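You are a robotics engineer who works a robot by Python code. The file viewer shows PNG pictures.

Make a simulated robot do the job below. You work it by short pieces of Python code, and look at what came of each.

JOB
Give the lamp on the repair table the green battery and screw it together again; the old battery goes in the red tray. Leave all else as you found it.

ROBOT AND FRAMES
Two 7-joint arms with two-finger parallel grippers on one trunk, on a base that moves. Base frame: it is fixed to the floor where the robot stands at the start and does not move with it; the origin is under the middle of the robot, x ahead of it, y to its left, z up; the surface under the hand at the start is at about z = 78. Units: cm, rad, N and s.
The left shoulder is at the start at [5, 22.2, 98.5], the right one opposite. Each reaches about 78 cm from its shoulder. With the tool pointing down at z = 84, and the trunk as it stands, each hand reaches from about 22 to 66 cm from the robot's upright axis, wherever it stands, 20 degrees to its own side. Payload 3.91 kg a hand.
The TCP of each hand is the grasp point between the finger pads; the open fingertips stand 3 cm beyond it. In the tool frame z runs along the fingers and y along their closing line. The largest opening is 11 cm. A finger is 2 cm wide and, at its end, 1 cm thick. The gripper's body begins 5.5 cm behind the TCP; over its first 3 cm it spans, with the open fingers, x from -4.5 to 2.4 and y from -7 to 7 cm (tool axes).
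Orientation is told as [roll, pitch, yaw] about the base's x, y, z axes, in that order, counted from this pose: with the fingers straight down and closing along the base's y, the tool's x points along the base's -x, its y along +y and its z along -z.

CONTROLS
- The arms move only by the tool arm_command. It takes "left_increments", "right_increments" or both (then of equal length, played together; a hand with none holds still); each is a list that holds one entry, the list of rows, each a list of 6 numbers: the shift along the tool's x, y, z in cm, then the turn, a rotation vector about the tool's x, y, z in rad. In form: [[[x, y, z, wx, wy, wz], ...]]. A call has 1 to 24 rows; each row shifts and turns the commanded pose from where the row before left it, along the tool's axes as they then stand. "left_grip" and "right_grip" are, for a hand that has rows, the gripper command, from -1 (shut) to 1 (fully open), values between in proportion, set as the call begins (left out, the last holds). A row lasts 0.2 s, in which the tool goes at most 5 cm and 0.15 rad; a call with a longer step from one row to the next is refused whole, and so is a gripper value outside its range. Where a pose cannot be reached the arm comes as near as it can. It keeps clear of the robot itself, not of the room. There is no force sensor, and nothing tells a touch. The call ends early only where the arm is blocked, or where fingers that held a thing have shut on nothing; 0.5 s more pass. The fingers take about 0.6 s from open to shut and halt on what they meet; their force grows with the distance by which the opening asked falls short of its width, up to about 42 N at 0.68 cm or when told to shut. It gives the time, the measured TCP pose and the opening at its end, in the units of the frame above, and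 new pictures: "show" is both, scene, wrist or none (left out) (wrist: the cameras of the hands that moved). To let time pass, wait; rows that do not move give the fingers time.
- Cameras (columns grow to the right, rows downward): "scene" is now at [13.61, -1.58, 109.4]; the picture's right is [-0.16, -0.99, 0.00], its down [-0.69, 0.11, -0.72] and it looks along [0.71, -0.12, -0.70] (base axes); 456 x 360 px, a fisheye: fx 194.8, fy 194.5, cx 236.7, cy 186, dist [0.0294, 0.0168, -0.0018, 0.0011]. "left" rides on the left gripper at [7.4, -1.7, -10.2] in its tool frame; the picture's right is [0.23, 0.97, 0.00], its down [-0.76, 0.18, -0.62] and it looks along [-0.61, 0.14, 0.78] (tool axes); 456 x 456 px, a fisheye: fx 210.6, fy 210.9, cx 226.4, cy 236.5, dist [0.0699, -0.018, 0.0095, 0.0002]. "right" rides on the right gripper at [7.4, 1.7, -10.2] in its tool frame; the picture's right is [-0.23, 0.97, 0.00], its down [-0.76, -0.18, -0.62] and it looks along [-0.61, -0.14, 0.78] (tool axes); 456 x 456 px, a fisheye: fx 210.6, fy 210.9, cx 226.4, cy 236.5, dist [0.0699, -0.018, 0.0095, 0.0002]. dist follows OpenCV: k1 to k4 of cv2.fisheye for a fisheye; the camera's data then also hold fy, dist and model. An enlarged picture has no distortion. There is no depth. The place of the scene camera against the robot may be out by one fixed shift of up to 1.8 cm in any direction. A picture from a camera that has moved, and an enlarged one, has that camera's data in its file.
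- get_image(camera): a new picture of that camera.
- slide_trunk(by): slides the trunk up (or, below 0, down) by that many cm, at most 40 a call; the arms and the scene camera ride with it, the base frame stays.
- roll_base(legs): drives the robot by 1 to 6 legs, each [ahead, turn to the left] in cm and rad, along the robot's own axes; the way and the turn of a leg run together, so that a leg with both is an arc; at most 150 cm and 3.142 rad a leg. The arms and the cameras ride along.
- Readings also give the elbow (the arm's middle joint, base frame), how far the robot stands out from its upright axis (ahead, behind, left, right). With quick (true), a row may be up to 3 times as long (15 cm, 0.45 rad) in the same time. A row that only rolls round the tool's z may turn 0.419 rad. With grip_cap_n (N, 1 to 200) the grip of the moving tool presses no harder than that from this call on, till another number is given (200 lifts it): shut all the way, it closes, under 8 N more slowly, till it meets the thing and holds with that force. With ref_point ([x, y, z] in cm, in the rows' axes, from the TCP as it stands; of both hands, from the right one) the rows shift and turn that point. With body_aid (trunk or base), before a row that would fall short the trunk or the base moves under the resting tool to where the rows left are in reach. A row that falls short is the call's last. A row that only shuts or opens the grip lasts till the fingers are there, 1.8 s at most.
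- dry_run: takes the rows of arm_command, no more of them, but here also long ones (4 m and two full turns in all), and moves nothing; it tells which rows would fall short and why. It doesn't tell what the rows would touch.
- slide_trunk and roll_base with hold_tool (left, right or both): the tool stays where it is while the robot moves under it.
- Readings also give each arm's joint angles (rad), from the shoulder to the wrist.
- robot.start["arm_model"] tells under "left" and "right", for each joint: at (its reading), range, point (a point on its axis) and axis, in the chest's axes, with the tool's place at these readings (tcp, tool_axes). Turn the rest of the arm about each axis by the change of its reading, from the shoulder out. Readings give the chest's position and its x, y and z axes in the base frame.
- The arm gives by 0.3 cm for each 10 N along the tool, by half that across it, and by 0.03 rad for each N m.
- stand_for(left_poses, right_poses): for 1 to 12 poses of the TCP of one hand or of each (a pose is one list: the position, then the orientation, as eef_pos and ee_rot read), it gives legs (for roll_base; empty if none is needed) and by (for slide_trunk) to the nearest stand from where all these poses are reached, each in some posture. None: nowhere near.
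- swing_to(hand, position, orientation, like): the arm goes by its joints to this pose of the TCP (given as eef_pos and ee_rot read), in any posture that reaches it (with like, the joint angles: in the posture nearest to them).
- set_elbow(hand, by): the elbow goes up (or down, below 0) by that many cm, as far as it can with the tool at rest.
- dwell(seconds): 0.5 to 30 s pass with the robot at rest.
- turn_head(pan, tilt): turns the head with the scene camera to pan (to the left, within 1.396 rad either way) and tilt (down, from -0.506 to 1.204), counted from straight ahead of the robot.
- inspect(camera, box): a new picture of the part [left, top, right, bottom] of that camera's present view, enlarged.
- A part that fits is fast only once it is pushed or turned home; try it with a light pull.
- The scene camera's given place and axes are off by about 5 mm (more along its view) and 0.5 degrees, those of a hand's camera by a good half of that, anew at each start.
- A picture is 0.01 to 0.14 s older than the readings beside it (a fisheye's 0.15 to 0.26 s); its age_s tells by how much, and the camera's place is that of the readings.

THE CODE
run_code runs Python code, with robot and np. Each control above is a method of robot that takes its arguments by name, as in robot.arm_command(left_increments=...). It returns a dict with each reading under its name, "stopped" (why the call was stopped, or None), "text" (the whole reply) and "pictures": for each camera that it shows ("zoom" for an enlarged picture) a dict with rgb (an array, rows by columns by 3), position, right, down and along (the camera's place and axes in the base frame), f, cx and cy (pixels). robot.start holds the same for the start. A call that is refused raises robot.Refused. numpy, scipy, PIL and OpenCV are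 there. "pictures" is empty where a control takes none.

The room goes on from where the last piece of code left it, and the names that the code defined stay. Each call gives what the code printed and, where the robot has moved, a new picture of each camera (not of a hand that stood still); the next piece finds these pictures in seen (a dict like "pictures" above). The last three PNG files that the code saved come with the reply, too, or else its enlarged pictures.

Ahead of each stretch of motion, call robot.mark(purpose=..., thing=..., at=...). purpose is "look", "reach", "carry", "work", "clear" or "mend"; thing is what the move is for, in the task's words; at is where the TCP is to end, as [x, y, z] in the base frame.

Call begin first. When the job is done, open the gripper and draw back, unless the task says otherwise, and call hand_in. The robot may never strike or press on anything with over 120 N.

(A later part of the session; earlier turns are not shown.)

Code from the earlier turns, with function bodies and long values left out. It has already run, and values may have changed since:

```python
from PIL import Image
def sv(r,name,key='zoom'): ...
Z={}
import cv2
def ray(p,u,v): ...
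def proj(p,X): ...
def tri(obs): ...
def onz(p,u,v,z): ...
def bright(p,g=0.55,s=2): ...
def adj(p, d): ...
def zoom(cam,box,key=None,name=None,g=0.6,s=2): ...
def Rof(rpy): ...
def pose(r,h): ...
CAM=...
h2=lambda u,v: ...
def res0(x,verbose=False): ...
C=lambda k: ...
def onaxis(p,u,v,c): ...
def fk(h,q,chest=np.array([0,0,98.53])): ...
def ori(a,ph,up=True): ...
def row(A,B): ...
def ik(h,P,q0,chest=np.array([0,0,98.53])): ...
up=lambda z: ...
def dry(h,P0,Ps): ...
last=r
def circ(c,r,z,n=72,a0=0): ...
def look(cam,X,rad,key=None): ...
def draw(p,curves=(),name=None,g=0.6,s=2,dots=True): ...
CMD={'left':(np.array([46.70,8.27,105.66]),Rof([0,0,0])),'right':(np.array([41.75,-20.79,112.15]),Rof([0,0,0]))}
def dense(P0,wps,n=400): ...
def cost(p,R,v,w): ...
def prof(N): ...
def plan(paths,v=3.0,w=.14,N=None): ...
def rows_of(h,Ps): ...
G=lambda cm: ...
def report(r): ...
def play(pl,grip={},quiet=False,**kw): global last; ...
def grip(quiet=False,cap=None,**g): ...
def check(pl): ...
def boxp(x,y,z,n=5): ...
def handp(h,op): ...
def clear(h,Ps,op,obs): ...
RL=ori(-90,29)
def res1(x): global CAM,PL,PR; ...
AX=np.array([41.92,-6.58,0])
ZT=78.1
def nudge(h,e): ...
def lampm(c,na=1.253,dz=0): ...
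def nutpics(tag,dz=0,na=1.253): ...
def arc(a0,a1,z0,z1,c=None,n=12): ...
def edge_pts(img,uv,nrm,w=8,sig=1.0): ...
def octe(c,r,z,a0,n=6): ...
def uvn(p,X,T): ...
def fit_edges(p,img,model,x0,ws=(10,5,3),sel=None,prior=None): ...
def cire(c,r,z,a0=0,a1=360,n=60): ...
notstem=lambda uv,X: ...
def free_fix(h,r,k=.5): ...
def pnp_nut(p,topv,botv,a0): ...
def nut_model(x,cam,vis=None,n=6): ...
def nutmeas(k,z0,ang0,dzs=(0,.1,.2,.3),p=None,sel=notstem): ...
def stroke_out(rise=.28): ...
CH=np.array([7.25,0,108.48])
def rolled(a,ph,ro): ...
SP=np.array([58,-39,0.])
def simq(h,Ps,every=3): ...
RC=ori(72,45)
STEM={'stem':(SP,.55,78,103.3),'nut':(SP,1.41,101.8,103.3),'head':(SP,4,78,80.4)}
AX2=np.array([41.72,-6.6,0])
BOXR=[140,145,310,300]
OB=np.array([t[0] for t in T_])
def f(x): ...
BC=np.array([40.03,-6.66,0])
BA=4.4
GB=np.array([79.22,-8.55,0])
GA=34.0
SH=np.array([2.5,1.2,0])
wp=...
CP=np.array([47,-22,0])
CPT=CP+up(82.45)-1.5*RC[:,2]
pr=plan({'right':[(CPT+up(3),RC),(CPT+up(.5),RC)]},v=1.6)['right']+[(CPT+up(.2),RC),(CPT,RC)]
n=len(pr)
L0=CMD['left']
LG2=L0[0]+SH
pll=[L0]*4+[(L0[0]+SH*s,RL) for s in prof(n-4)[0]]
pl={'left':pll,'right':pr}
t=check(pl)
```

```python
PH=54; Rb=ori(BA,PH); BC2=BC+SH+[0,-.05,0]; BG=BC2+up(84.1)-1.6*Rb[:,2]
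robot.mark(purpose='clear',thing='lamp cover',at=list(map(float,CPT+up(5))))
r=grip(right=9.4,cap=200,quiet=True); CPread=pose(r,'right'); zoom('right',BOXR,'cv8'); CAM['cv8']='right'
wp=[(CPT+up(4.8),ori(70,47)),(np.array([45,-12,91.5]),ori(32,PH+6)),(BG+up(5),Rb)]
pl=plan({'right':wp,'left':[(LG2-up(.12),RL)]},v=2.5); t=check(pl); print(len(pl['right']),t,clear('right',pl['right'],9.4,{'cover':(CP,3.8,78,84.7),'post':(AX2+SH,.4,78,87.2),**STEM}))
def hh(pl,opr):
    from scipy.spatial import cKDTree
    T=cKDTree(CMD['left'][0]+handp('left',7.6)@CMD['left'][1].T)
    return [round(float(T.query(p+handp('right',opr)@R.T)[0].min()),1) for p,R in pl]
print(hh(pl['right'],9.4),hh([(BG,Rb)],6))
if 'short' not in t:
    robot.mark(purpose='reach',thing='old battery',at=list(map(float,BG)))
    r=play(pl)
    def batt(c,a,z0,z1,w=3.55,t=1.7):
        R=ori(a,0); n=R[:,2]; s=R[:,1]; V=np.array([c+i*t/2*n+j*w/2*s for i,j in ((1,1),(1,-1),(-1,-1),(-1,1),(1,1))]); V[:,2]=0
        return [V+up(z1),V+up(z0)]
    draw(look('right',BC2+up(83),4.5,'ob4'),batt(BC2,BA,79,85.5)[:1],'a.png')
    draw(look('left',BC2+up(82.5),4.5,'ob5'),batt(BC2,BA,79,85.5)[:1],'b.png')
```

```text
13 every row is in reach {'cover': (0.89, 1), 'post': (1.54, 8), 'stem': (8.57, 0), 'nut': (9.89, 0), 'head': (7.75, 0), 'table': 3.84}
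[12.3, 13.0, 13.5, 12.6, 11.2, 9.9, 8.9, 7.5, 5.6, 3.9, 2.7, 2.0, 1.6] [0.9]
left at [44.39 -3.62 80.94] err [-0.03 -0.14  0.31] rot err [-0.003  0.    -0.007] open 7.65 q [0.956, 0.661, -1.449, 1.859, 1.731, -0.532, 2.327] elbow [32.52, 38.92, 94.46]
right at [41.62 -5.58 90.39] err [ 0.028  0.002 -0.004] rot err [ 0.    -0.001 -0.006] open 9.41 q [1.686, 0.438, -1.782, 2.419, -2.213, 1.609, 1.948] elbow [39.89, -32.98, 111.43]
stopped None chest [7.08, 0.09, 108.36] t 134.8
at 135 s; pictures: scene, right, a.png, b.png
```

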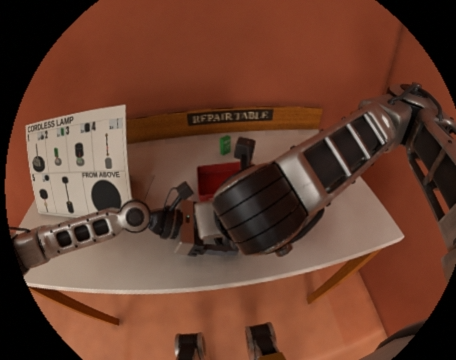

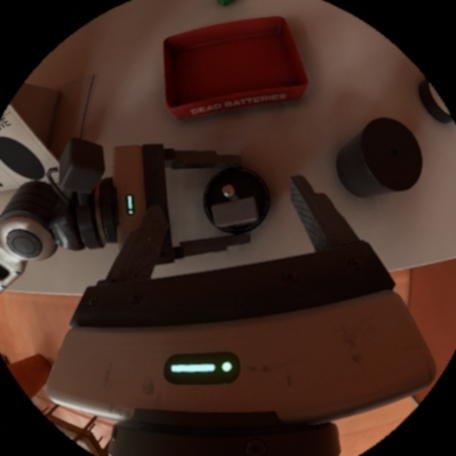

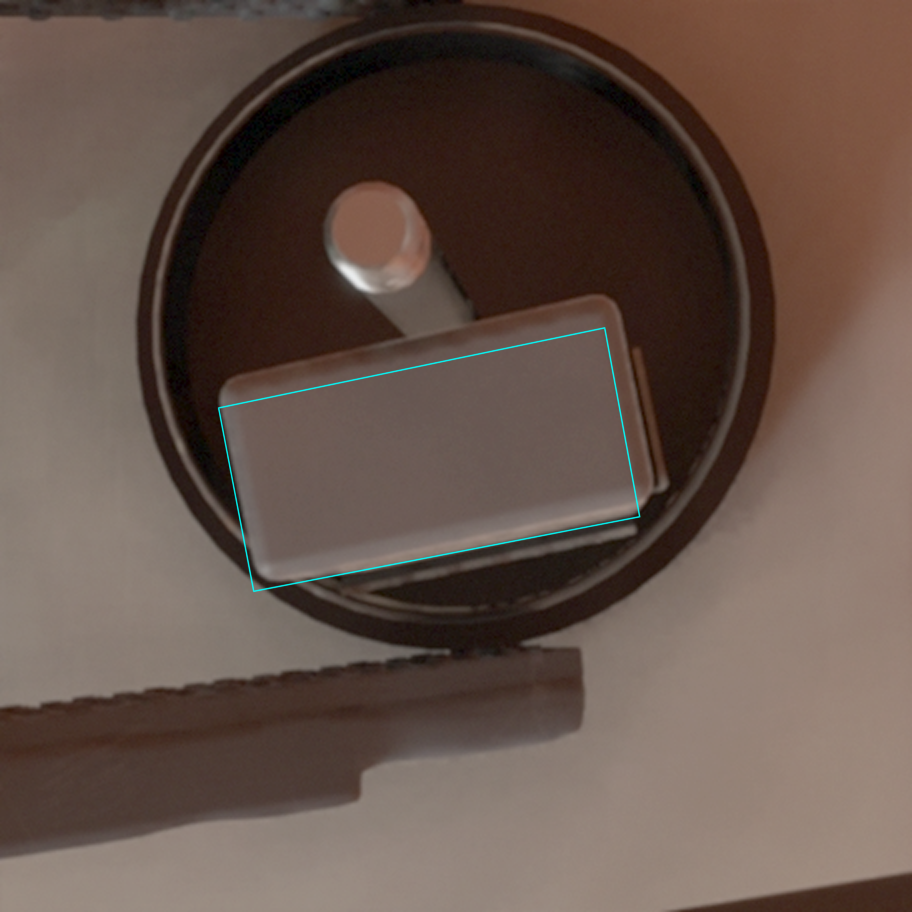

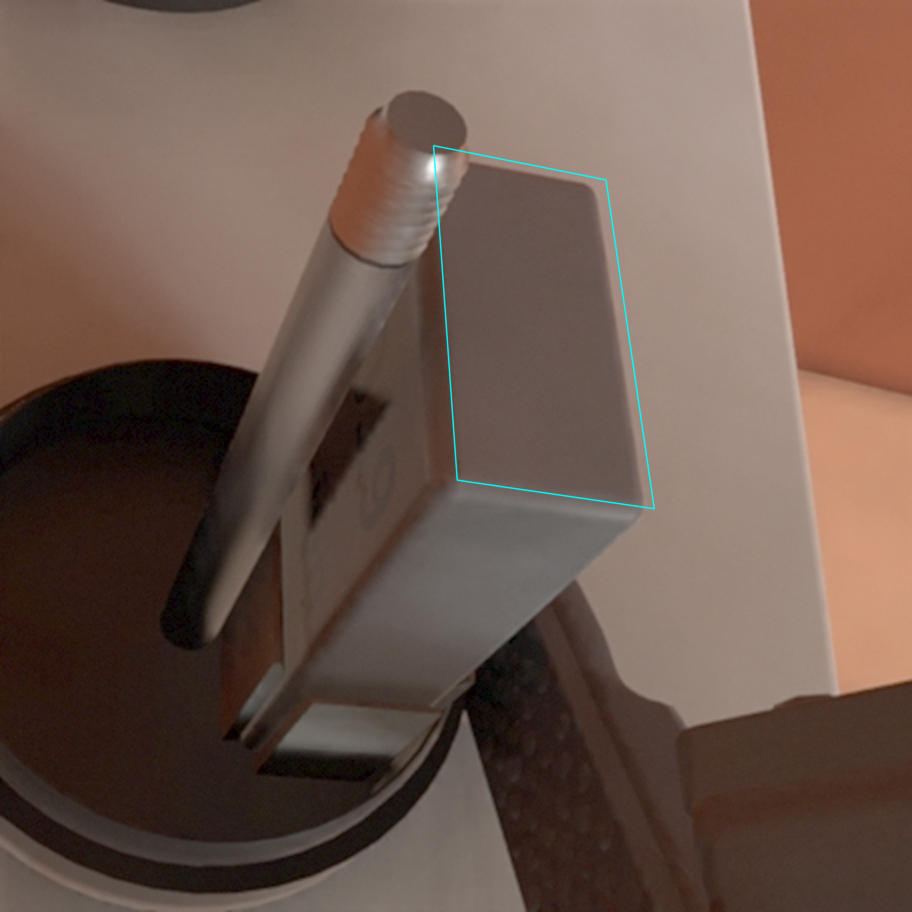

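```python
BC2=np.array([42.66,-5.56,0]); BG=BC2+up(84.1)-1.6*Rb[:,2]
pl=plan({'right':[(BG,Rb)]},v=1.2); pl['left']=[CMD['left']]*len(pl['right'])
r=play(pl,{'right':5.5,'left':0},grip_cap_n=200)
r=grip(right=0); BGread=pose(r,'right')
BOXB=[190,165,280,255]; BOXH=[205,125,320,265]
zoom('right',BOXB,'ob6'); CAM['ob6']='right'; zoom('left',BOXH,'ob7'); CAM['ob7']='left'
robot.mark(purpose='work',thing='old battery (pull out)',at=list(map(float,BG+up(3))))
r=play(plan({'right':[(BG+up(1.3),Rb)]},v=.3))
zoom('right',BOXB,'ob8'); CAM['ob8']='right'; zoom('left',BOXH,'ob9'); CAM['ob9']='left'
Image.fromarray(np.vstack([np.hstack([bright(Z[k],.5,1) for k in ks]) for ks in (('ob6','ob7'),('ob8','ob9'))])).save('a.png')
```

```text
left at [44.4  -3.61 80.94] err [-0.02 -0.13  0.31] rot err [-0.001 -0.     0.   ] open 7.64 q [0.953, 0.665, -1.449, 1.861, 1.728, -0.525, 2.33] elbow [32.88, 39.15, 94.25]
right at [41.83 -5.63 85.23] err [ 0.108  0.002 -0.164] rot err [ 0.001 -0.001 -0.006] open 5.5 q [1.567, 0.428, -1.911, 2.377, -2.412, 1.573, 1.977] elbow [40.29, -32.84, 107.68]
stopped None chest [7.08, 0.08, 108.36] t 136.5
left at [44.39 -3.54 80.98] err [-0.03 -0.06  0.35] rot err [-0.002 -0.     0.   ] open 7.64 q [0.953, 0.665, -1.449, 1.861, 1.726, -0.524, 2.332] elbow [32.88, 39.15, 94.25]
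right at [41.74 -5.72 85.07] err [ 0.018 -0.088 -0.324] rot err [ 0.    -0.002 -0.007] open 3.65 q [1.578, 0.422, -1.923, 2.379, -2.412, 1.567, 1.99] elbow [40.13, -32.65, 107.84]
stopped None chest [7.08, 0.09, 108.36] t 137.1
left at [44.42 -3.51 80.98] err [ 0.   -0.03  0.35] rot err [-0.002 -0.     0.   ] open 7.64 q [0.953, 0.665, -1.447, 1.861, 1.73, -0.525, 2.328] elbow [32.52, 39.06, 94.11]
right at [41.91 -5.64 86.61] err [ 0.188 -0.008 -0.084] rot err [ 0.    -0.002 -0.005] open 3.65 q [1.606, 0.428, -1.883, 2.391, -2.36, 1.58, 1.974] elbow [40.1, -32.71, 108.64]
stopped None chest [7.09, 0.08, 108.36] t 138.6
at 139 s; pictures: scene, right, a.png
```

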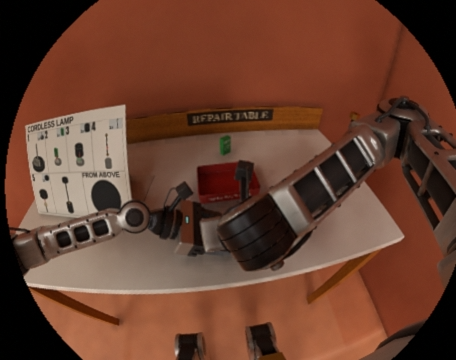

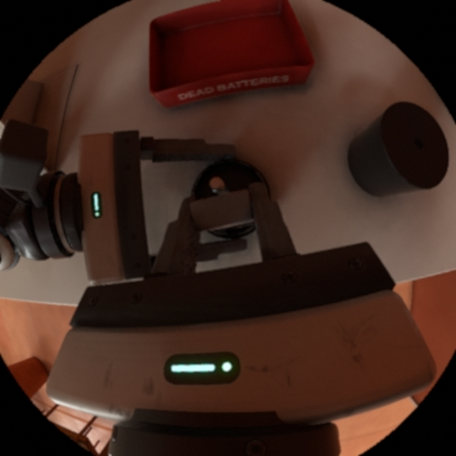

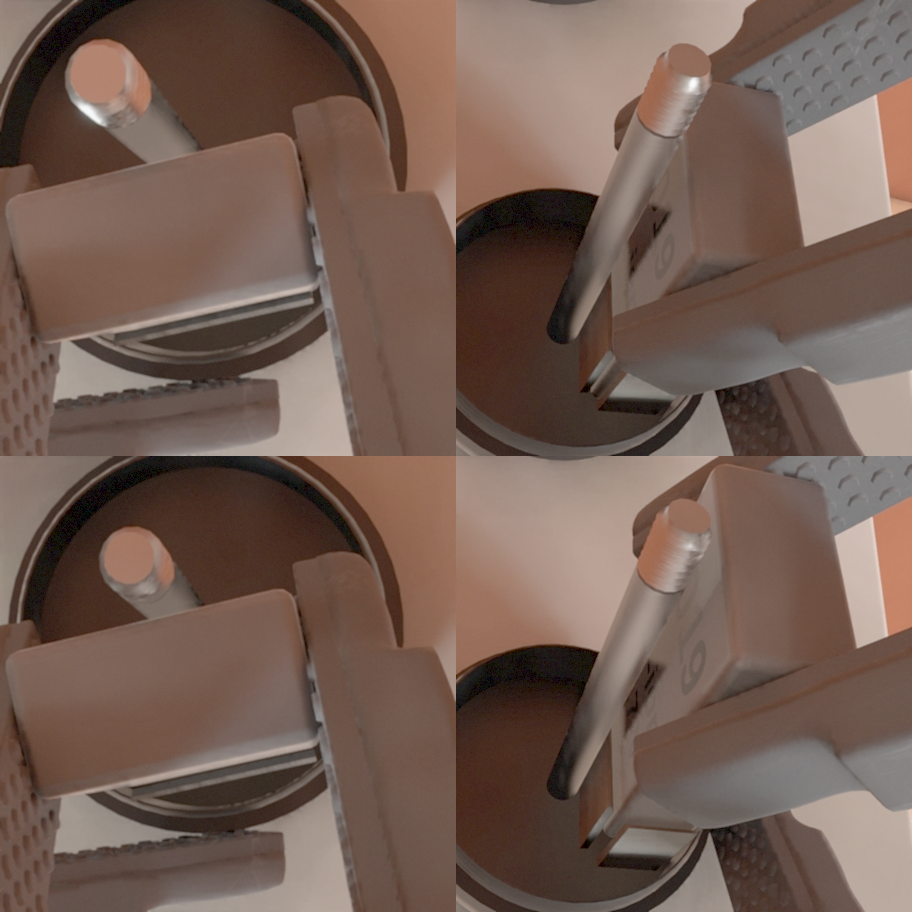

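```python
def armclear(h,Ps,c):
    q=np.array(last[h+'_joint angles']); m=[]
    for P in Ps:
        q,e=ik(h,P,q,CH); J=fk(h,q,CH)[2]; S=J[3]+np.linspace(0,1,20)[:,None]*(J[5]-J[3])
        m.append(np.hypot(np.hypot(S[:,0]-c[0],S[:,1]-c[1]),np.maximum(S[:,2]-103.3,0)).min())
    return round(float(min(m)),1)
Rg=ori(GA,PH); GG=GB+up(83.1)-1.6*Rg[:,2]
for dr in (75,90):
    Rt=rolled(dr,46,180); TT=np.array([62.4,-6.85,80.25])-1.6*ori(dr,0)[:,2]-1.6*Rt[:,2]
    wp=[(BG+up(4),Rb),(BG+up(9.0),Rb),(BG+[5,0,10.3],ori(-5,60)),(np.array([57,-8,91.5]),ori(-55,100)),(TT+up(5),Rt),(TT+up(1.2),Rt)]
    back=[(TT,Rt),(TT+up(4),Rt),(np.array([68,-10,90]),ori(-35,95)),(GG-4*Rg[:,2]+up(1),Rg),(GG,Rg)]
    print(dr,dry('right',CMD['right'],wp+back)['text'])
    pl=plan({'right':wp+back})['right']; print(len(pl),armclear('right',pl,SP),clear('right',pl,5,{'cover':(CP,3.8,78,84.7),**STEM}),min(hh(pl[3:],3.7)))
simq('right',pl,4)
```

```text
75 every row is in reach
46 13.2 {'cover': (2.96, 21), 'stem': (9.03, 20), 'nut': (8.62, 20), 'head': (10.12, 21), 'table': 1.13} 2.5
90 every row is in reach
43 12.2 {'cover': (6.17, 20), 'stem': (8.98, 19), 'nut': (8.26, 18), 'head': (9.81, 20), 'table': 1.28} 2.5
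0 [ 1.637  0.436 -1.845  2.412 -2.304  1.592  1.962] 0.0 elb [ 40. -33. 110.] wr [ 31.  -6. 104.]
4 [ 1.769  0.457 -1.62   2.176 -1.911  1.622  1.803] 0.0 elb [ 39. -34. 114.] wr [ 37.  -5. 112.]
8 [ 1.666  0.451 -1.542  1.753 -1.66   1.593  1.832] 0.0 elb [ 40. -33. 111.] wr [ 49.  -6. 113.]
12 [ 1.548  0.424 -1.478  1.358 -1.441  1.589  1.903] 0.0 elb [ 40. -33. 108.] wr [ 59. -11. 110.]
16 [ 1.371  0.513 -1.338  1.184 -1.279  1.358  1.957] 0.0 elb [ 39. -35. 104.] wr [ 63. -19. 105.]
20 [ 1.17   0.542 -1.276  1.122 -1.2    1.145  1.926] 0.0 elb [ 37. -36.  99.] wr [ 62. -23.  96.]
24 [ 1.388  0.42  -1.344  0.991 -1.282  1.425  1.739] 0.0 elb [ 40. -33. 104.] wr [ 65. -19. 104.]
28 [ 1.547  0.123 -1.486  0.571 -1.446  1.618  1.226] 0.0 elb [ 42. -24. 108.] wr [ 69. -13. 108.]
32 [ 1.574  0.126 -1.563  0.656 -1.583  1.46   0.847] 0.0 elb [ 42. -24. 109.] wr [ 68. -11. 109.]
36 [ 1.537  0.259 -1.556  0.856 -1.673  1.162  0.454] 0.0 elb [ 42. -28. 108.] wr [ 66. -13. 107.]
40 [ 1.431  0.235 -1.464  0.696 -1.614  0.892 -0.173] 0.0 elb [ 41. -27. 105.] wr [ 68. -16. 103.]
42 [ 1.387  0.099 -1.428  0.447 -1.57   0.855 -0.328] 0.0 elb [ 42. -23. 103.] wr [ 69. -15. 100.]
at 139 s; pictures: scene
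```

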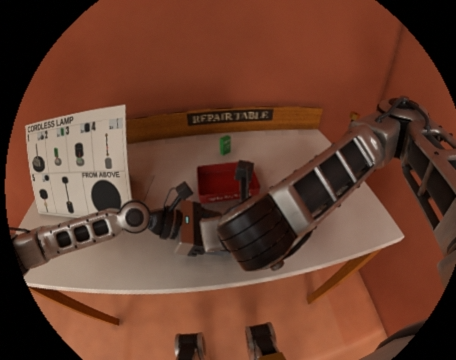

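```python
wp=[(BG+up(4),Rb),(BG+[-.2,0,9.3],Rb),(BG+[5,0,11.0],ori(-5,60)),(np.array([57,-8,92]),ori(-55,100)),(TT+up(5),Rt),(TT+up(1.0),Rt)]
pl=plan({'right':wp},v=2.4,w=.145); t=check(pl); print(len(pl['right']),t)
if 'short' not in t:
    robot.mark(purpose='carry',thing='old battery',at=list(map(float,TT)))
    r=play(pl)
    P=pose(r,'right')
    def inhand(V,Pg,P): return [(P[0]+(v-Pg[0])@Pg[1]@P[1].T) for v in V]
    V=inhand(batt(BC2,BA,79,85.5,3.65,1.85),(BG-up(.1),Rb),P); print(V[0][:4],V[1][:4])
    draw(look('scene',[62.4,-6.85,81],9,'tr0'),V,'a.png')
    draw(look('left',BC2+up(80.5),3.5,'ho0'),batt(BC2,BA,79,81,3.65,1.85),'b.png',.45)
    draw(look('scene',BC2+up(80.5),3.5,'ho1'),batt(BC2,BA,79,81,3.65,1.85),'c.png',.45)
```

```text
23 every row is in reach
left at [44.44 -3.5  80.98] err [ 0.02 -0.02  0.35] rot err [-0.002 -0.     0.003] open 7.64 q [0.951, 0.665, -1.449, 1.859, 1.728, -0.524, 2.328] elbow [32.52, 39.06, 94.11]
right at [62.46 -9.63 82.26] err [ 0.06  -0.069 -0.141] rot err [ 0.     0.001 -0.001] open 3.65 q [1.176, 0.545, -1.283, 1.122, -1.194, 1.141, 1.927] elbow [36.65, -36.06, 98.82]
stopped None chest [7.09, 0.09, 108.4] t 143.6
[[ 60.633 -10.154  80.46 ]
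 [ 64.283 -10.158  80.457]
 [ 64.285  -9.837  82.279]
 [ 60.635  -9.833  82.282]] [[60.639 -3.753 79.332]
 [64.289 -3.757 79.329]
 [64.291 -3.436 81.151]
 [60.641 -3.432 81.153]]
at 144 s; pictures: scene, right, a.png, b.png, c.png
```

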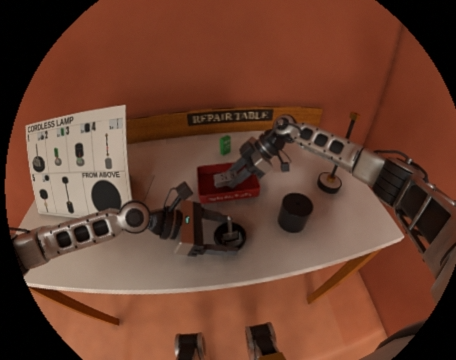

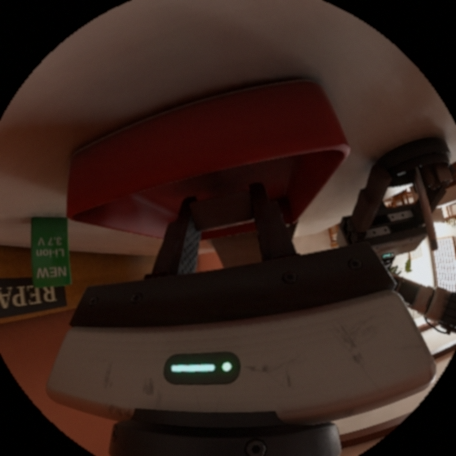

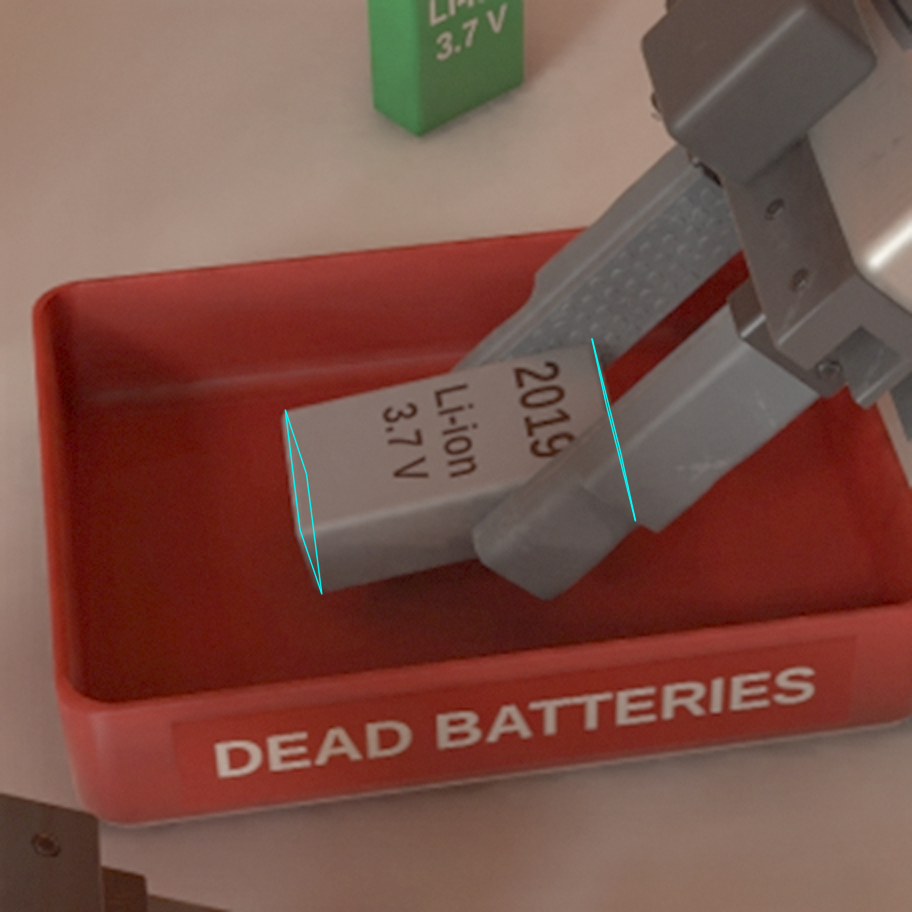

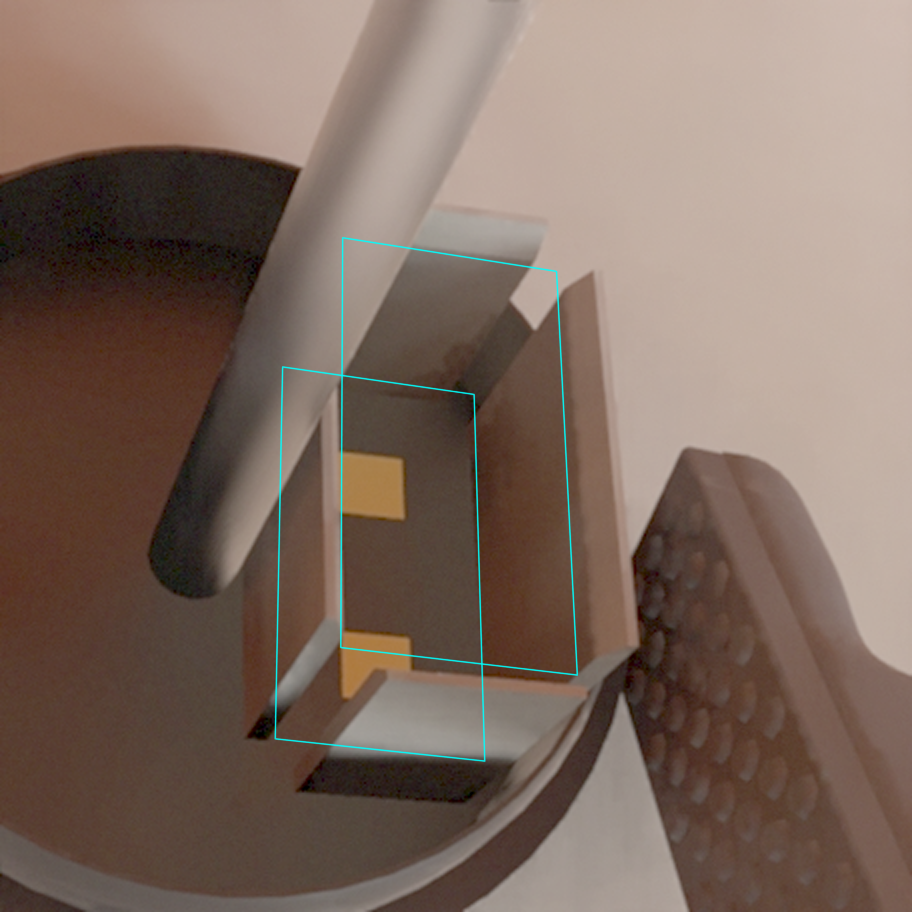

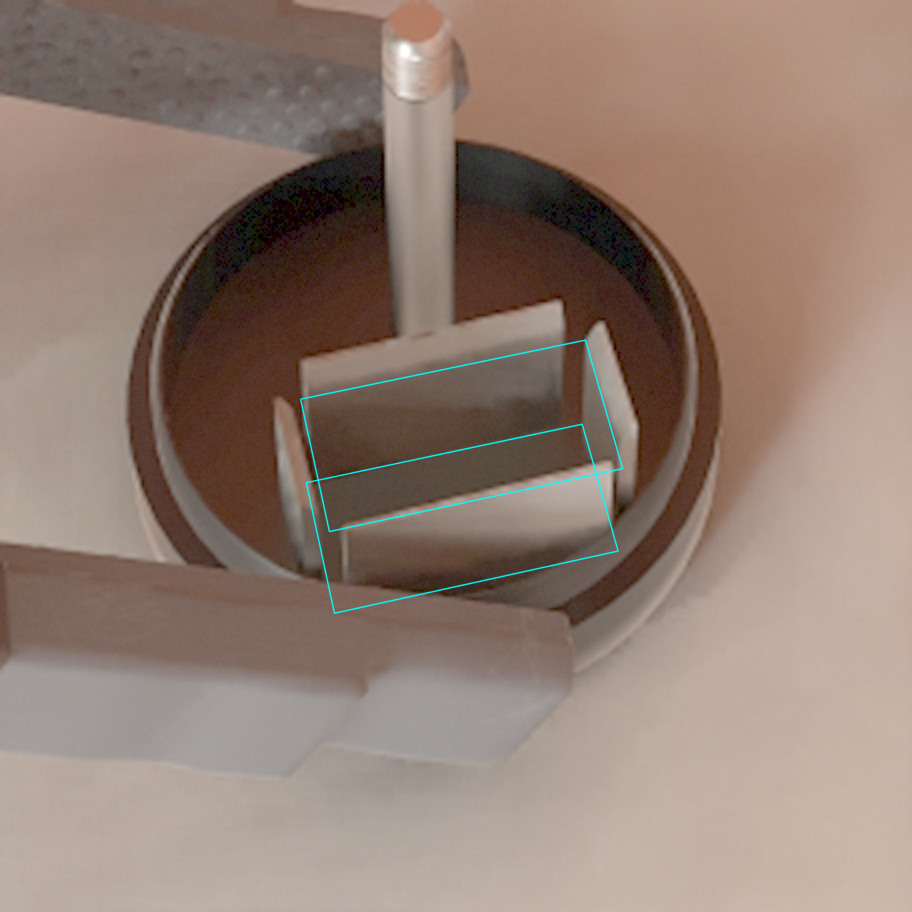

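```python
r=play(plan({'right':[(TT+up(.1),Rt)]},v=.45),quiet=True)
robot.mark(purpose='clear',thing='old battery',at=list(map(float,TT+up(4))))
r=grip(right=5.2,quiet=True); free_fix('right',r)
wp=[(TT+up(4.5),Rt),(np.array([67.5,-10,90]),ori(-35,95)),(GG-4*Rg[:,2]+up(1),Rg)]
pl=plan({'right':wp},v=2.4,w=.145); t=check(pl); print(len(pl['right']),t,clear('right',pl['right'],6,{'gb':(GB,2,78,84.5)}))
if 'short' not in t:
    robot.mark(purpose='reach',thing='green battery',at=list(map(float,GG)))
    r=play(pl,{'right':6})
    draw(look('right',GB+up(82.5),4,'gb2'),batt(GB,GA,78,84.5,3.6,1.8),'a.png')
    draw(look('scene',[62.4,-6.85,81],9,'tr1'),[],'b.png')
```

```text
21 every row is in reach {'gb': (2.11, 20), 'table': 1.84}
left at [44.61 -3.52 80.91] err [ 0.19 -0.04  0.28] rot err [-0.002 -0.     0.002] open 7.64 q [0.951, 0.665, -1.449, 1.859, 1.728, -0.524, 2.33] elbow [32.52, 39.06, 94.11]
right at [ 76.61 -10.6   88.44] err [ 0.119 -0.209 -0.19 ] rot err [-0.002  0.    -0.004] open 5.95 q [1.449, 0.283, -1.468, 0.78, -1.632, 0.913, -0.124] elbow [41.27, -28.53, 105.31]
stopped None chest [7.09, 0.09, 108.4] t 150.2
at 150 s; pictures: scene, right, a.png, b.png
```

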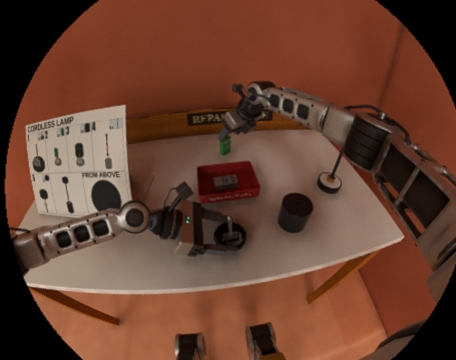

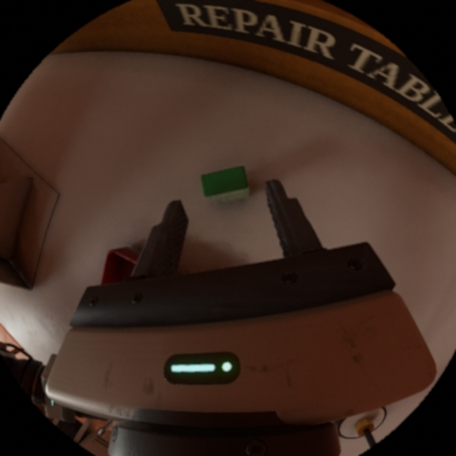

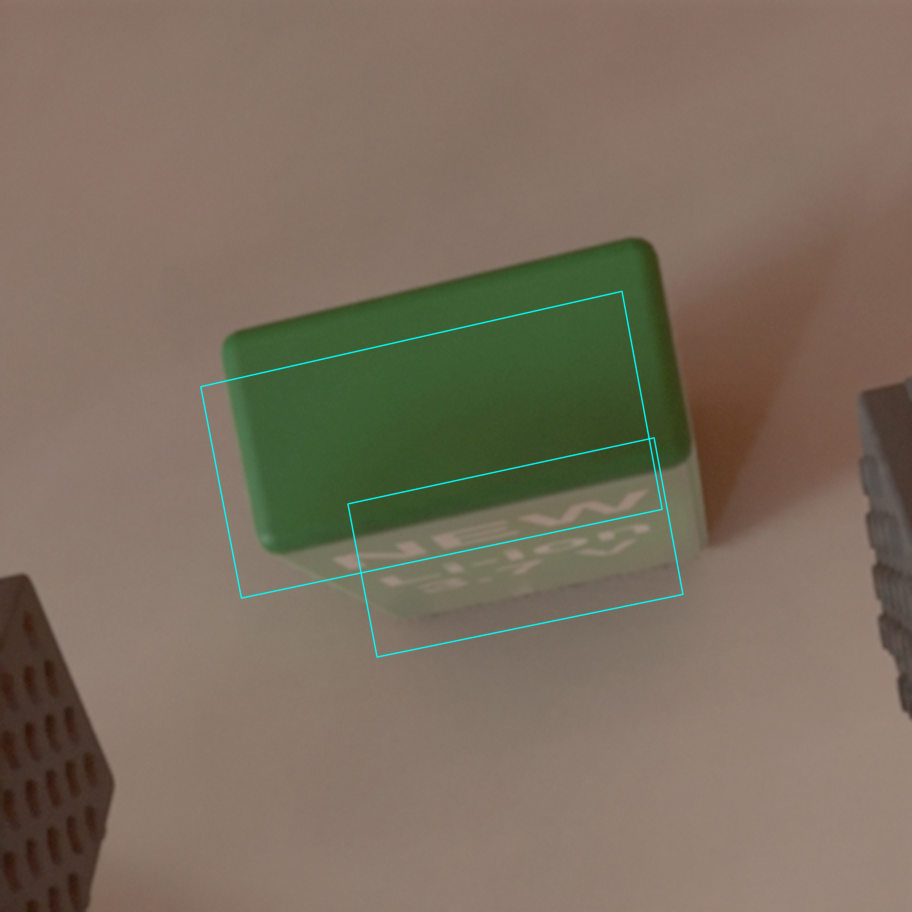

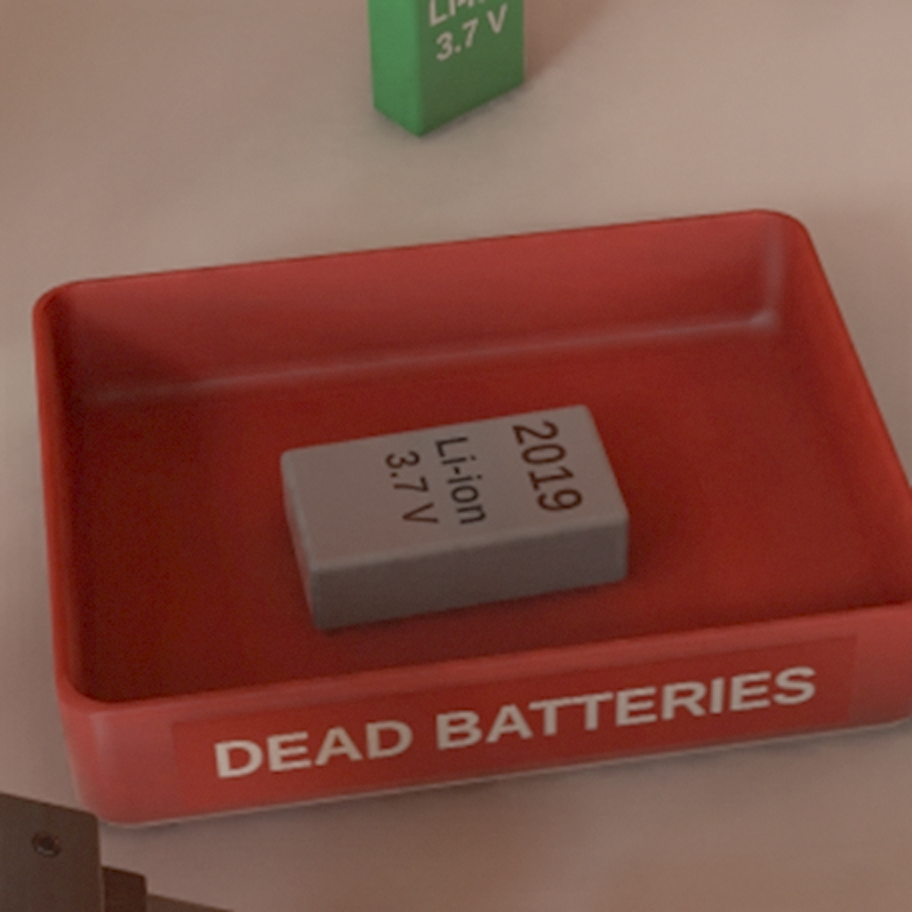

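```python
Pq=np.array([onz(C('gb2'),*h2(*uv),84.45) for uv in [(219,334),(654,231),(697,463),(262,559)]]); d=(Pq[0]-Pq[1]+Pq[3]-Pq[2])/2
print(Pq.mean(0),np.linalg.norm(d),np.linalg.norm(Pq[0]-Pq[3]+Pq[1]-Pq[2])/2,np.degrees(np.arctan2(d[1],d[0]))-90)
print(tri([(C('gb2'),*h2(458,397)),(C('gb1'),*h2(455,323))]))
GB=np.r_[Pq.mean(0)[:2],0]; GA=float(np.degrees(np.arctan2(d[1],d[0]))-90)+.2
free_fix('right',r,.6)
Rg=ori(GA,PH); GG=GB+up(83.1)-1.7*Rg[:,2]
pl=plan({'right':[(GG,Rg)]},v=1.1); t=check(pl); print(t)
if 'short' not in t:
    r=play(pl)
    zoom('right',BOXB,'gb3'); CAM['gb3']='right'
    Image.fromarray(np.hstack([bright(Z[k],.5,1) for k in ('ob6','gb3')])).save('a.png')
```

```text
[79.678 -8.589 84.45 ] 3.7163704392343457 1.9132636936393166 34.37776879528849
(array([79.698, -8.623, 84.351]), [0.03137601088567701, 0.031376010885683224])
every row is in reach
left at [44.61 -3.52 80.91] err [ 0.19 -0.04  0.28] rot err [-0.004 -0.     0.003] open 7.64 q [0.951, 0.665, -1.449, 1.859, 1.728, -0.524, 2.33] elbow [32.52, 39.06, 94.11]
right at [78.97 -9.15 84.43] err [ 0.115  0.007 -0.045] rot err [-0.003 -0.    -0.001] open 5.95 q [1.401, -0.009, -1.374, 0.218, -1.518, 0.876, -0.494] elbow [41.6, -20.08, 103.51]
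stopped None chest [7.09, 0.08, 108.4] t 151.9
at 152 s; pictures: scene, right, a.png
```

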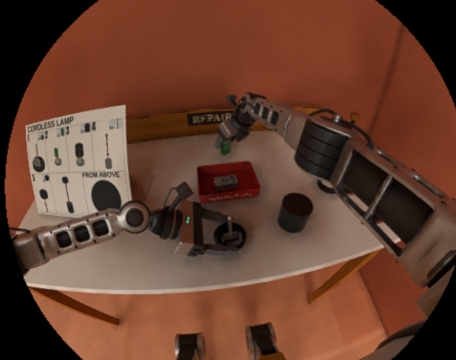

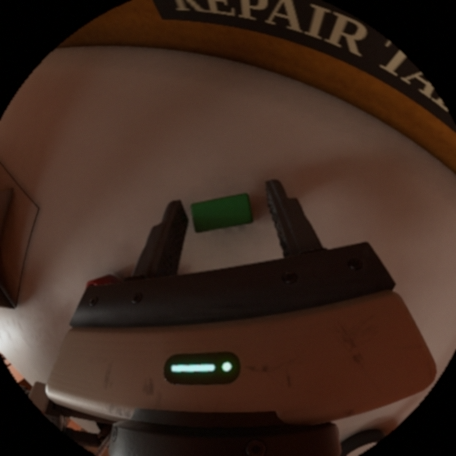

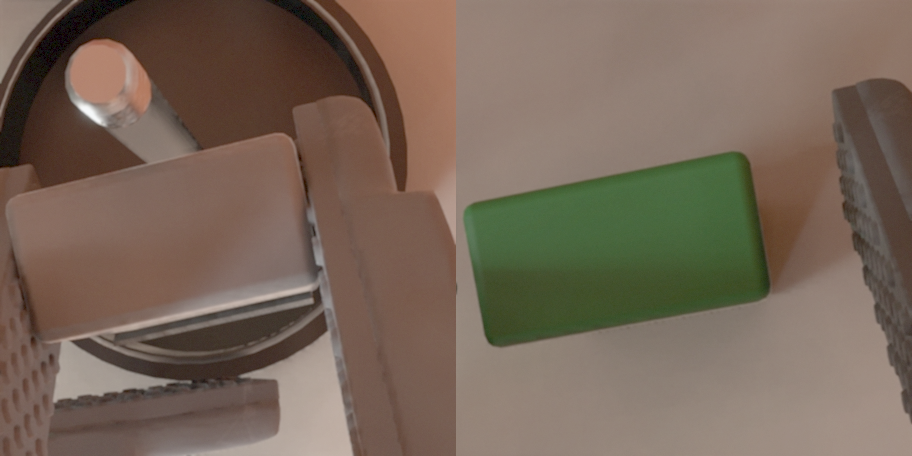

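```python
r=grip(right=0); zoom('right',BOXB,'gb4'); CAM['gb4']='right'
wp=[(GG+[-.8,-.1,3.5],Rg),(GG+[-7,.3,9],ori(30,PH)),(BG+[6,0,11],ori(8,PH)),(BG+[-.4,0,9.6],Rb),(BG+[-.4,0,6],Rb),(BG+[-.1,0,3.6],Rb)]
pl=plan({'right':wp},v=2.4,w=.12); t=check(pl); print(len(pl['right']),t,min(hh(pl['right'],3.7)))
if 'short' not in t and 3.3<r['right_opening']<3.9:
    robot.mark(purpose='carry',thing='green battery',at=list(map(float,BG)))
    # slow down for the descent beside the post
    pl=plan({'right':wp[:4]},v=2.8,w=.12); A=pl['right'][-1]
    pl['right']+= [(BG+np.array(v),Rb) for v in ([-.45,0,8.8],[-.45,0,7.4],[-.4,0,5.9],[-.25,0,4.5],[-.1,0,3.6])]
    r=play(pl)
    zoom('right',BOXB,'gb5'); CAM['gb5']='right'
    Image.fromarray(np.hstack([bright(Z[k],.5,1) for k in ('ob8','gb4','gb5')])).save('a.png')
    draw(look('left',BC2+up(82),4,'gb6'),[],'b.png',.45)
```

```text
left at [44.61 -3.52 80.91] err [ 0.19 -0.04  0.28] rot err [-0.004 -0.     0.003] open 7.64 q [0.951, 0.665, -1.449, 1.859, 1.728, -0.524, 2.328] elbow [32.52, 39.06, 94.11]
right at [78.95 -9.14 84.47] err [ 0.095  0.017 -0.005] rot err [-0.007 -0.003 -0.004] open 3.66 q [1.4, 0.01, -1.384, 0.26, -1.529, 0.869, -0.466] elbow [41.56, -20.62, 103.64]
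stopped None chest [7.07, 0.09, 108.4] t 152.8
23 every row is in reach 2.2
left at [44.62 -3.52 80.91] err [ 0.2  -0.04  0.28] rot err [-0.004 -0.     0.003] open 7.64 q [0.953, 0.665, -1.447, 1.859, 1.728, -0.524, 2.33] elbow [32.52, 39.06, 94.11]
right at [41.75 -5.59 88.72] err [ 0.128  0.042 -0.274] rot err [-0.003  0.003 -0.004] open 3.66 q [1.592, 0.45, -1.77, 2.41, -2.29, 1.642, 1.915] elbow [39.88, -33.34, 108.57]
stopped None chest [7.1, 0.09, 108.36] t 157.7
at 158 s; pictures: scene, right, a.png, b.png
```

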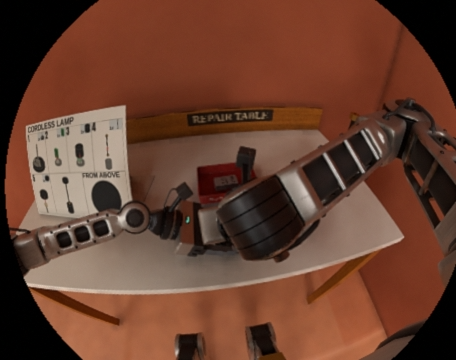

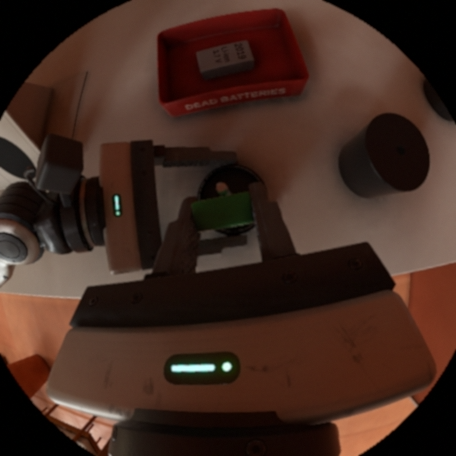

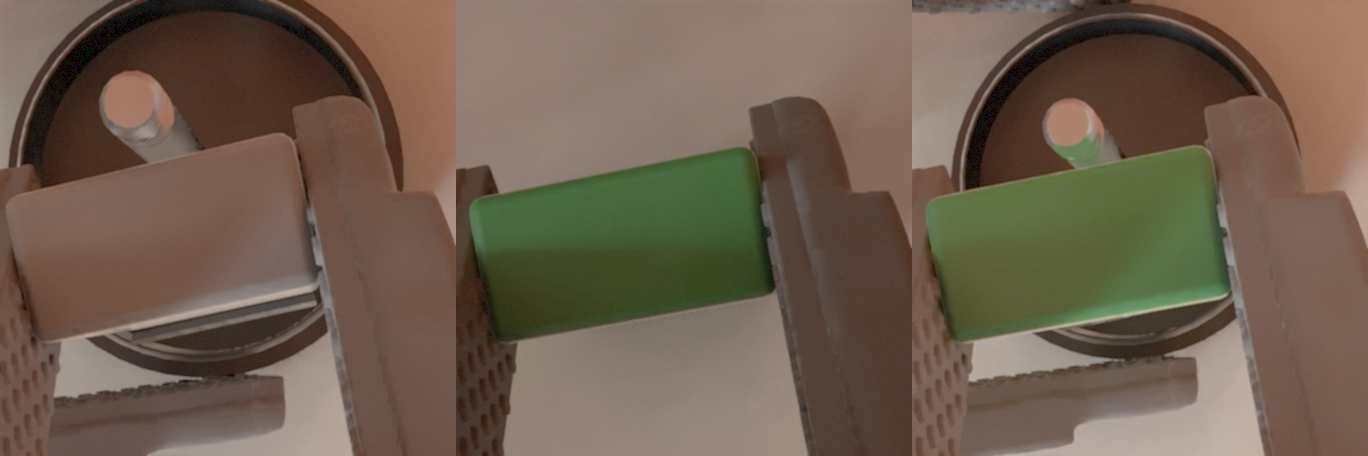

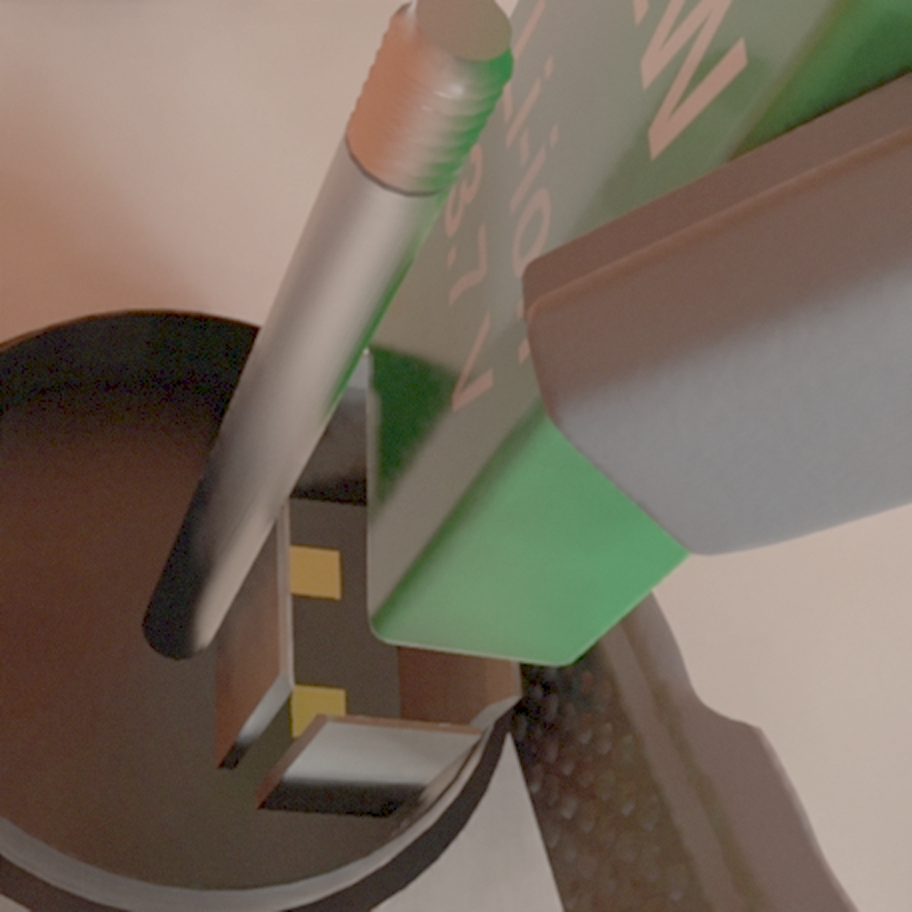

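```python
def samepose(k,ref):
    p=dict(C(k)); q=C(ref)
    for a in ('position','right','down','along'): p[a]=q[a]
    return p
p=samepose('gb6','ho0'); n_=ori(BA,0)[:,2]; s_=-ori(BA,0)[:,1]
loc=lambda X:np.array([(X-BC2)@n_,(X-BC2)@s_,X[2]])
for z in (82.4,82.6,82.8): print(z,[loc(onz(p,*h2(*uv),z)) for uv in [(369,641),(577,668),(368,345)]])
# holder flares, from left and scene
for a,b in (((385,668),(281,397)),((586,690),(311,500)),((548,220),(637,422)),((599,270),(611,460)),((638,645),(344,524)),((338,615),(300,360))):
    X,e=tri([(C('ho0'),*h2(*a)),(C('ho1'),*h2(*b))]); print(loc(X),round(e[0],2),loc(onz(C('ho0'),*h2(*a),81.6)))
# right camera: battery top against stud, old (1.3 up) and green
for k,stud,cs,zt_ in (('ob8',(131,95),[(3,199),(291,130),(320,286),(40,346)],86.9),('gb5',(1071-912,118),[(923-912,199),(1210-912,144),(1233-912,294),(952-912,345)],89.0)):
    S=onz(C(k),*stud,87.2); Pq=np.array([onz(C(k),*uv,zt_) for uv in cs]); d=(Pq[0]-Pq[1]+Pq[3]-Pq[2])/2
    print(k,(Pq.mean(0)-S)[:2],np.linalg.norm(d),np.degrees(np.arctan2(d[1],d[0]))-90)
```

```text
82.4 [array([ 0.626,  1.848, 82.4  ]), array([-1.306,  1.859, 82.4  ]), array([ 0.577, -1.287, 82.4  ])]
82.6 [array([ 0.696,  1.951, 82.6  ]), array([-1.198,  1.961, 82.6  ]), array([ 0.648, -1.122, 82.6  ])]
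82.8 [array([ 0.767,  2.053, 82.8  ]), array([-1.089,  2.063, 82.8  ]), array([ 0.72 , -0.957, 82.8  ])]
[ 0.725  2.108 81.428] 0.03 [ 0.771  2.214 81.6  ]
[-0.769  2.063 81.459] 0.08 [-0.722  2.206 81.6  ]
[-0.658 -2.03  81.455] 0.06 [-0.612 -1.846 81.6  ]
[-1.078 -1.599 81.461] 0.05 [-1.024 -1.439 81.6  ]
[-1.181  1.714 81.507] 0.04 [-1.145  1.804 81.6  ]
[ 1.107  1.794 81.546] 0.03 [ 1.113  1.851 81.6  ]
ob8 [-1.761 -0.115] 3.6473732318937486 5.6352256453211
gb5 [-1.927 -0.131] 3.641197558708823 3.5429501747920256
at 158 s; pictures: none, as the robot has not moved
```

```python
c_=CMD['right'][0]+1.6*Rb[:,2]+.23*n_-.03*s_; Rb2=ori(BA+2.1,PH); B2=c_-1.6*Rb2[:,2]; B2[2]=0
robot.mark(purpose='work',thing='green battery (press into holder)',at=list(map(float,B2+up(85.0))))
r=play({'right':[(B2+up(z),Rb2) for z in (88.75,88.4,88.05,87.7,87.3,86.9,86.5,86.1,85.8,85.5,85.25,85.05)]})
zoom('right',BOXB,'gb7'); CAM['gb7']='right'; zoom('left',BOXH,'gb8'); CAM['gb8']='left'
Image.fromarray(np.vstack([np.hstack([bright(Z[k],.5,1) for k in ks]) for ks in (('ob6','ob7'),('gb7','gb8'))])).save('a.png')
```

```text
left at [44.63 -3.51 80.91] err [ 0.21 -0.03  0.28] rot err [-0.006 -0.     0.002] open 7.6 q [0.953, 0.665, -1.447, 1.859, 1.73, -0.524, 2.328] elbow [32.52, 39.06, 94.11]
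right at [42.06 -5.53 85.36] err [0.203 0.149 0.31 ] rot err [-0.004 -0.006 -0.006] open 3.66 q [1.513, 0.459, -1.864, 2.384, -2.445, 1.59, 1.897] elbow [39.96, -33.9, 106.3]
stopped None chest [7.07, 0.09, 108.38] t 160.2
at 160 s; pictures: scene, right, a.png
```

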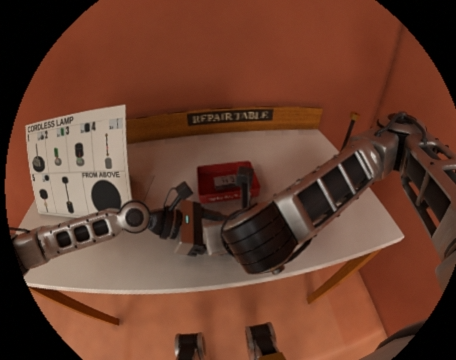

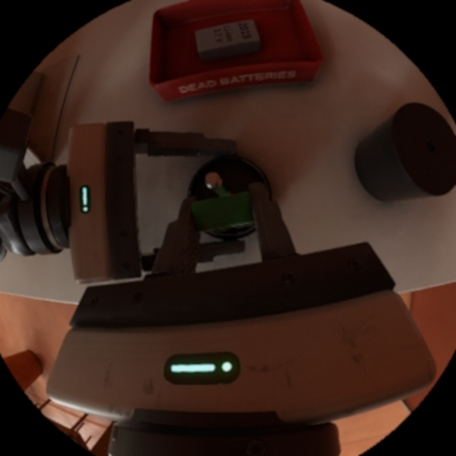

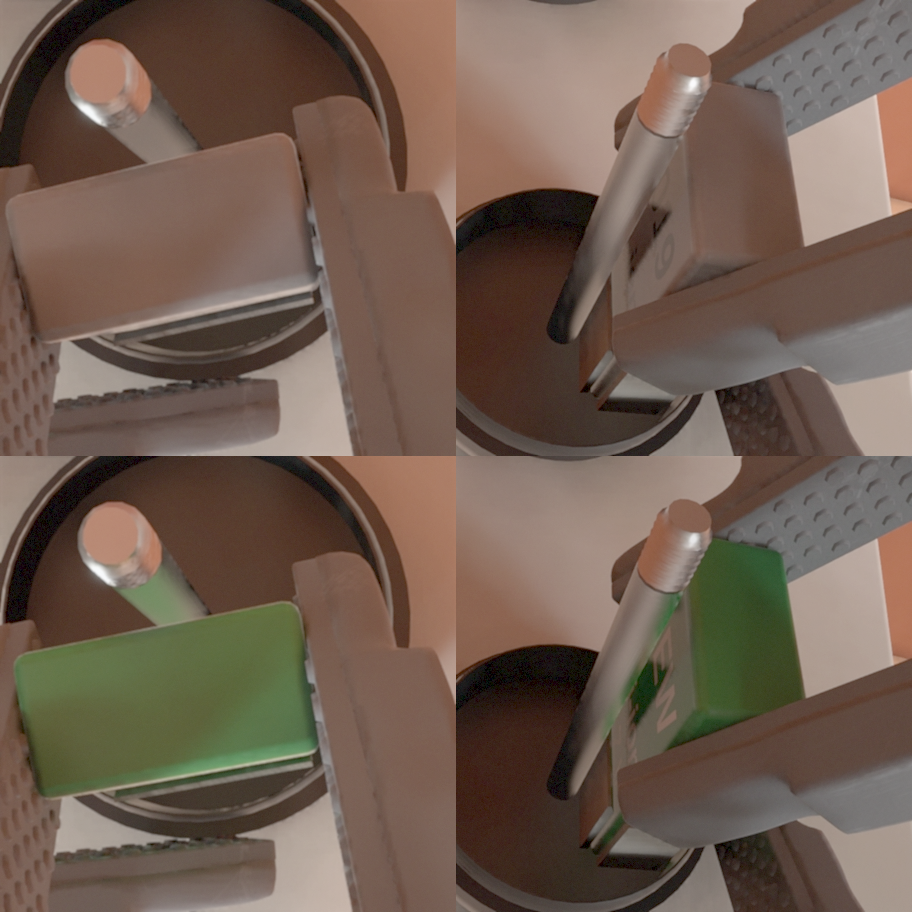

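```python
robot.mark(purpose='work',thing='green battery (light pull)',at=list(map(float,B2+up(85.75))))
r=play({'right':[(B2+up(z),Rb2) for z in (85.3,85.55,85.75)]})
zoom('right',BOXB,'gb9'); CAM['gb9']='right'; zoom('left',BOXH,'gb10'); CAM['gb10']='left'
def crop(k): return cv2.resize(bright(Z[k],.5,1)[30:300,170:380],None,fx=2.2,fy=2.2,interpolation=cv2.INTER_CUBIC)
Image.fromarray(np.hstack([crop(k) for k in ('ob7','gb8','gb10')])).save('a.png')
```

```text
left at [44.63 -3.51 80.91] err [ 0.21 -0.03  0.28] rot err [-0.004  0.     0.001] open 7.6 q [0.953, 0.665, -1.447, 1.859, 1.728, -0.524, 2.33] elbow [32.52, 39.06, 94.11]
right at [41.93 -5.73 85.64] err [ 0.073 -0.051 -0.11 ] rot err [ 0.001 -0.001 -0.004] open 3.66 q [1.52, 0.466, -1.852, 2.389, -2.429, 1.588, 1.892] elbow [39.51, -34.02, 106.41]
stopped None chest [7.1, 0.09, 108.36] t 161.2
at 161 s; pictures: scene, right, a.png
```

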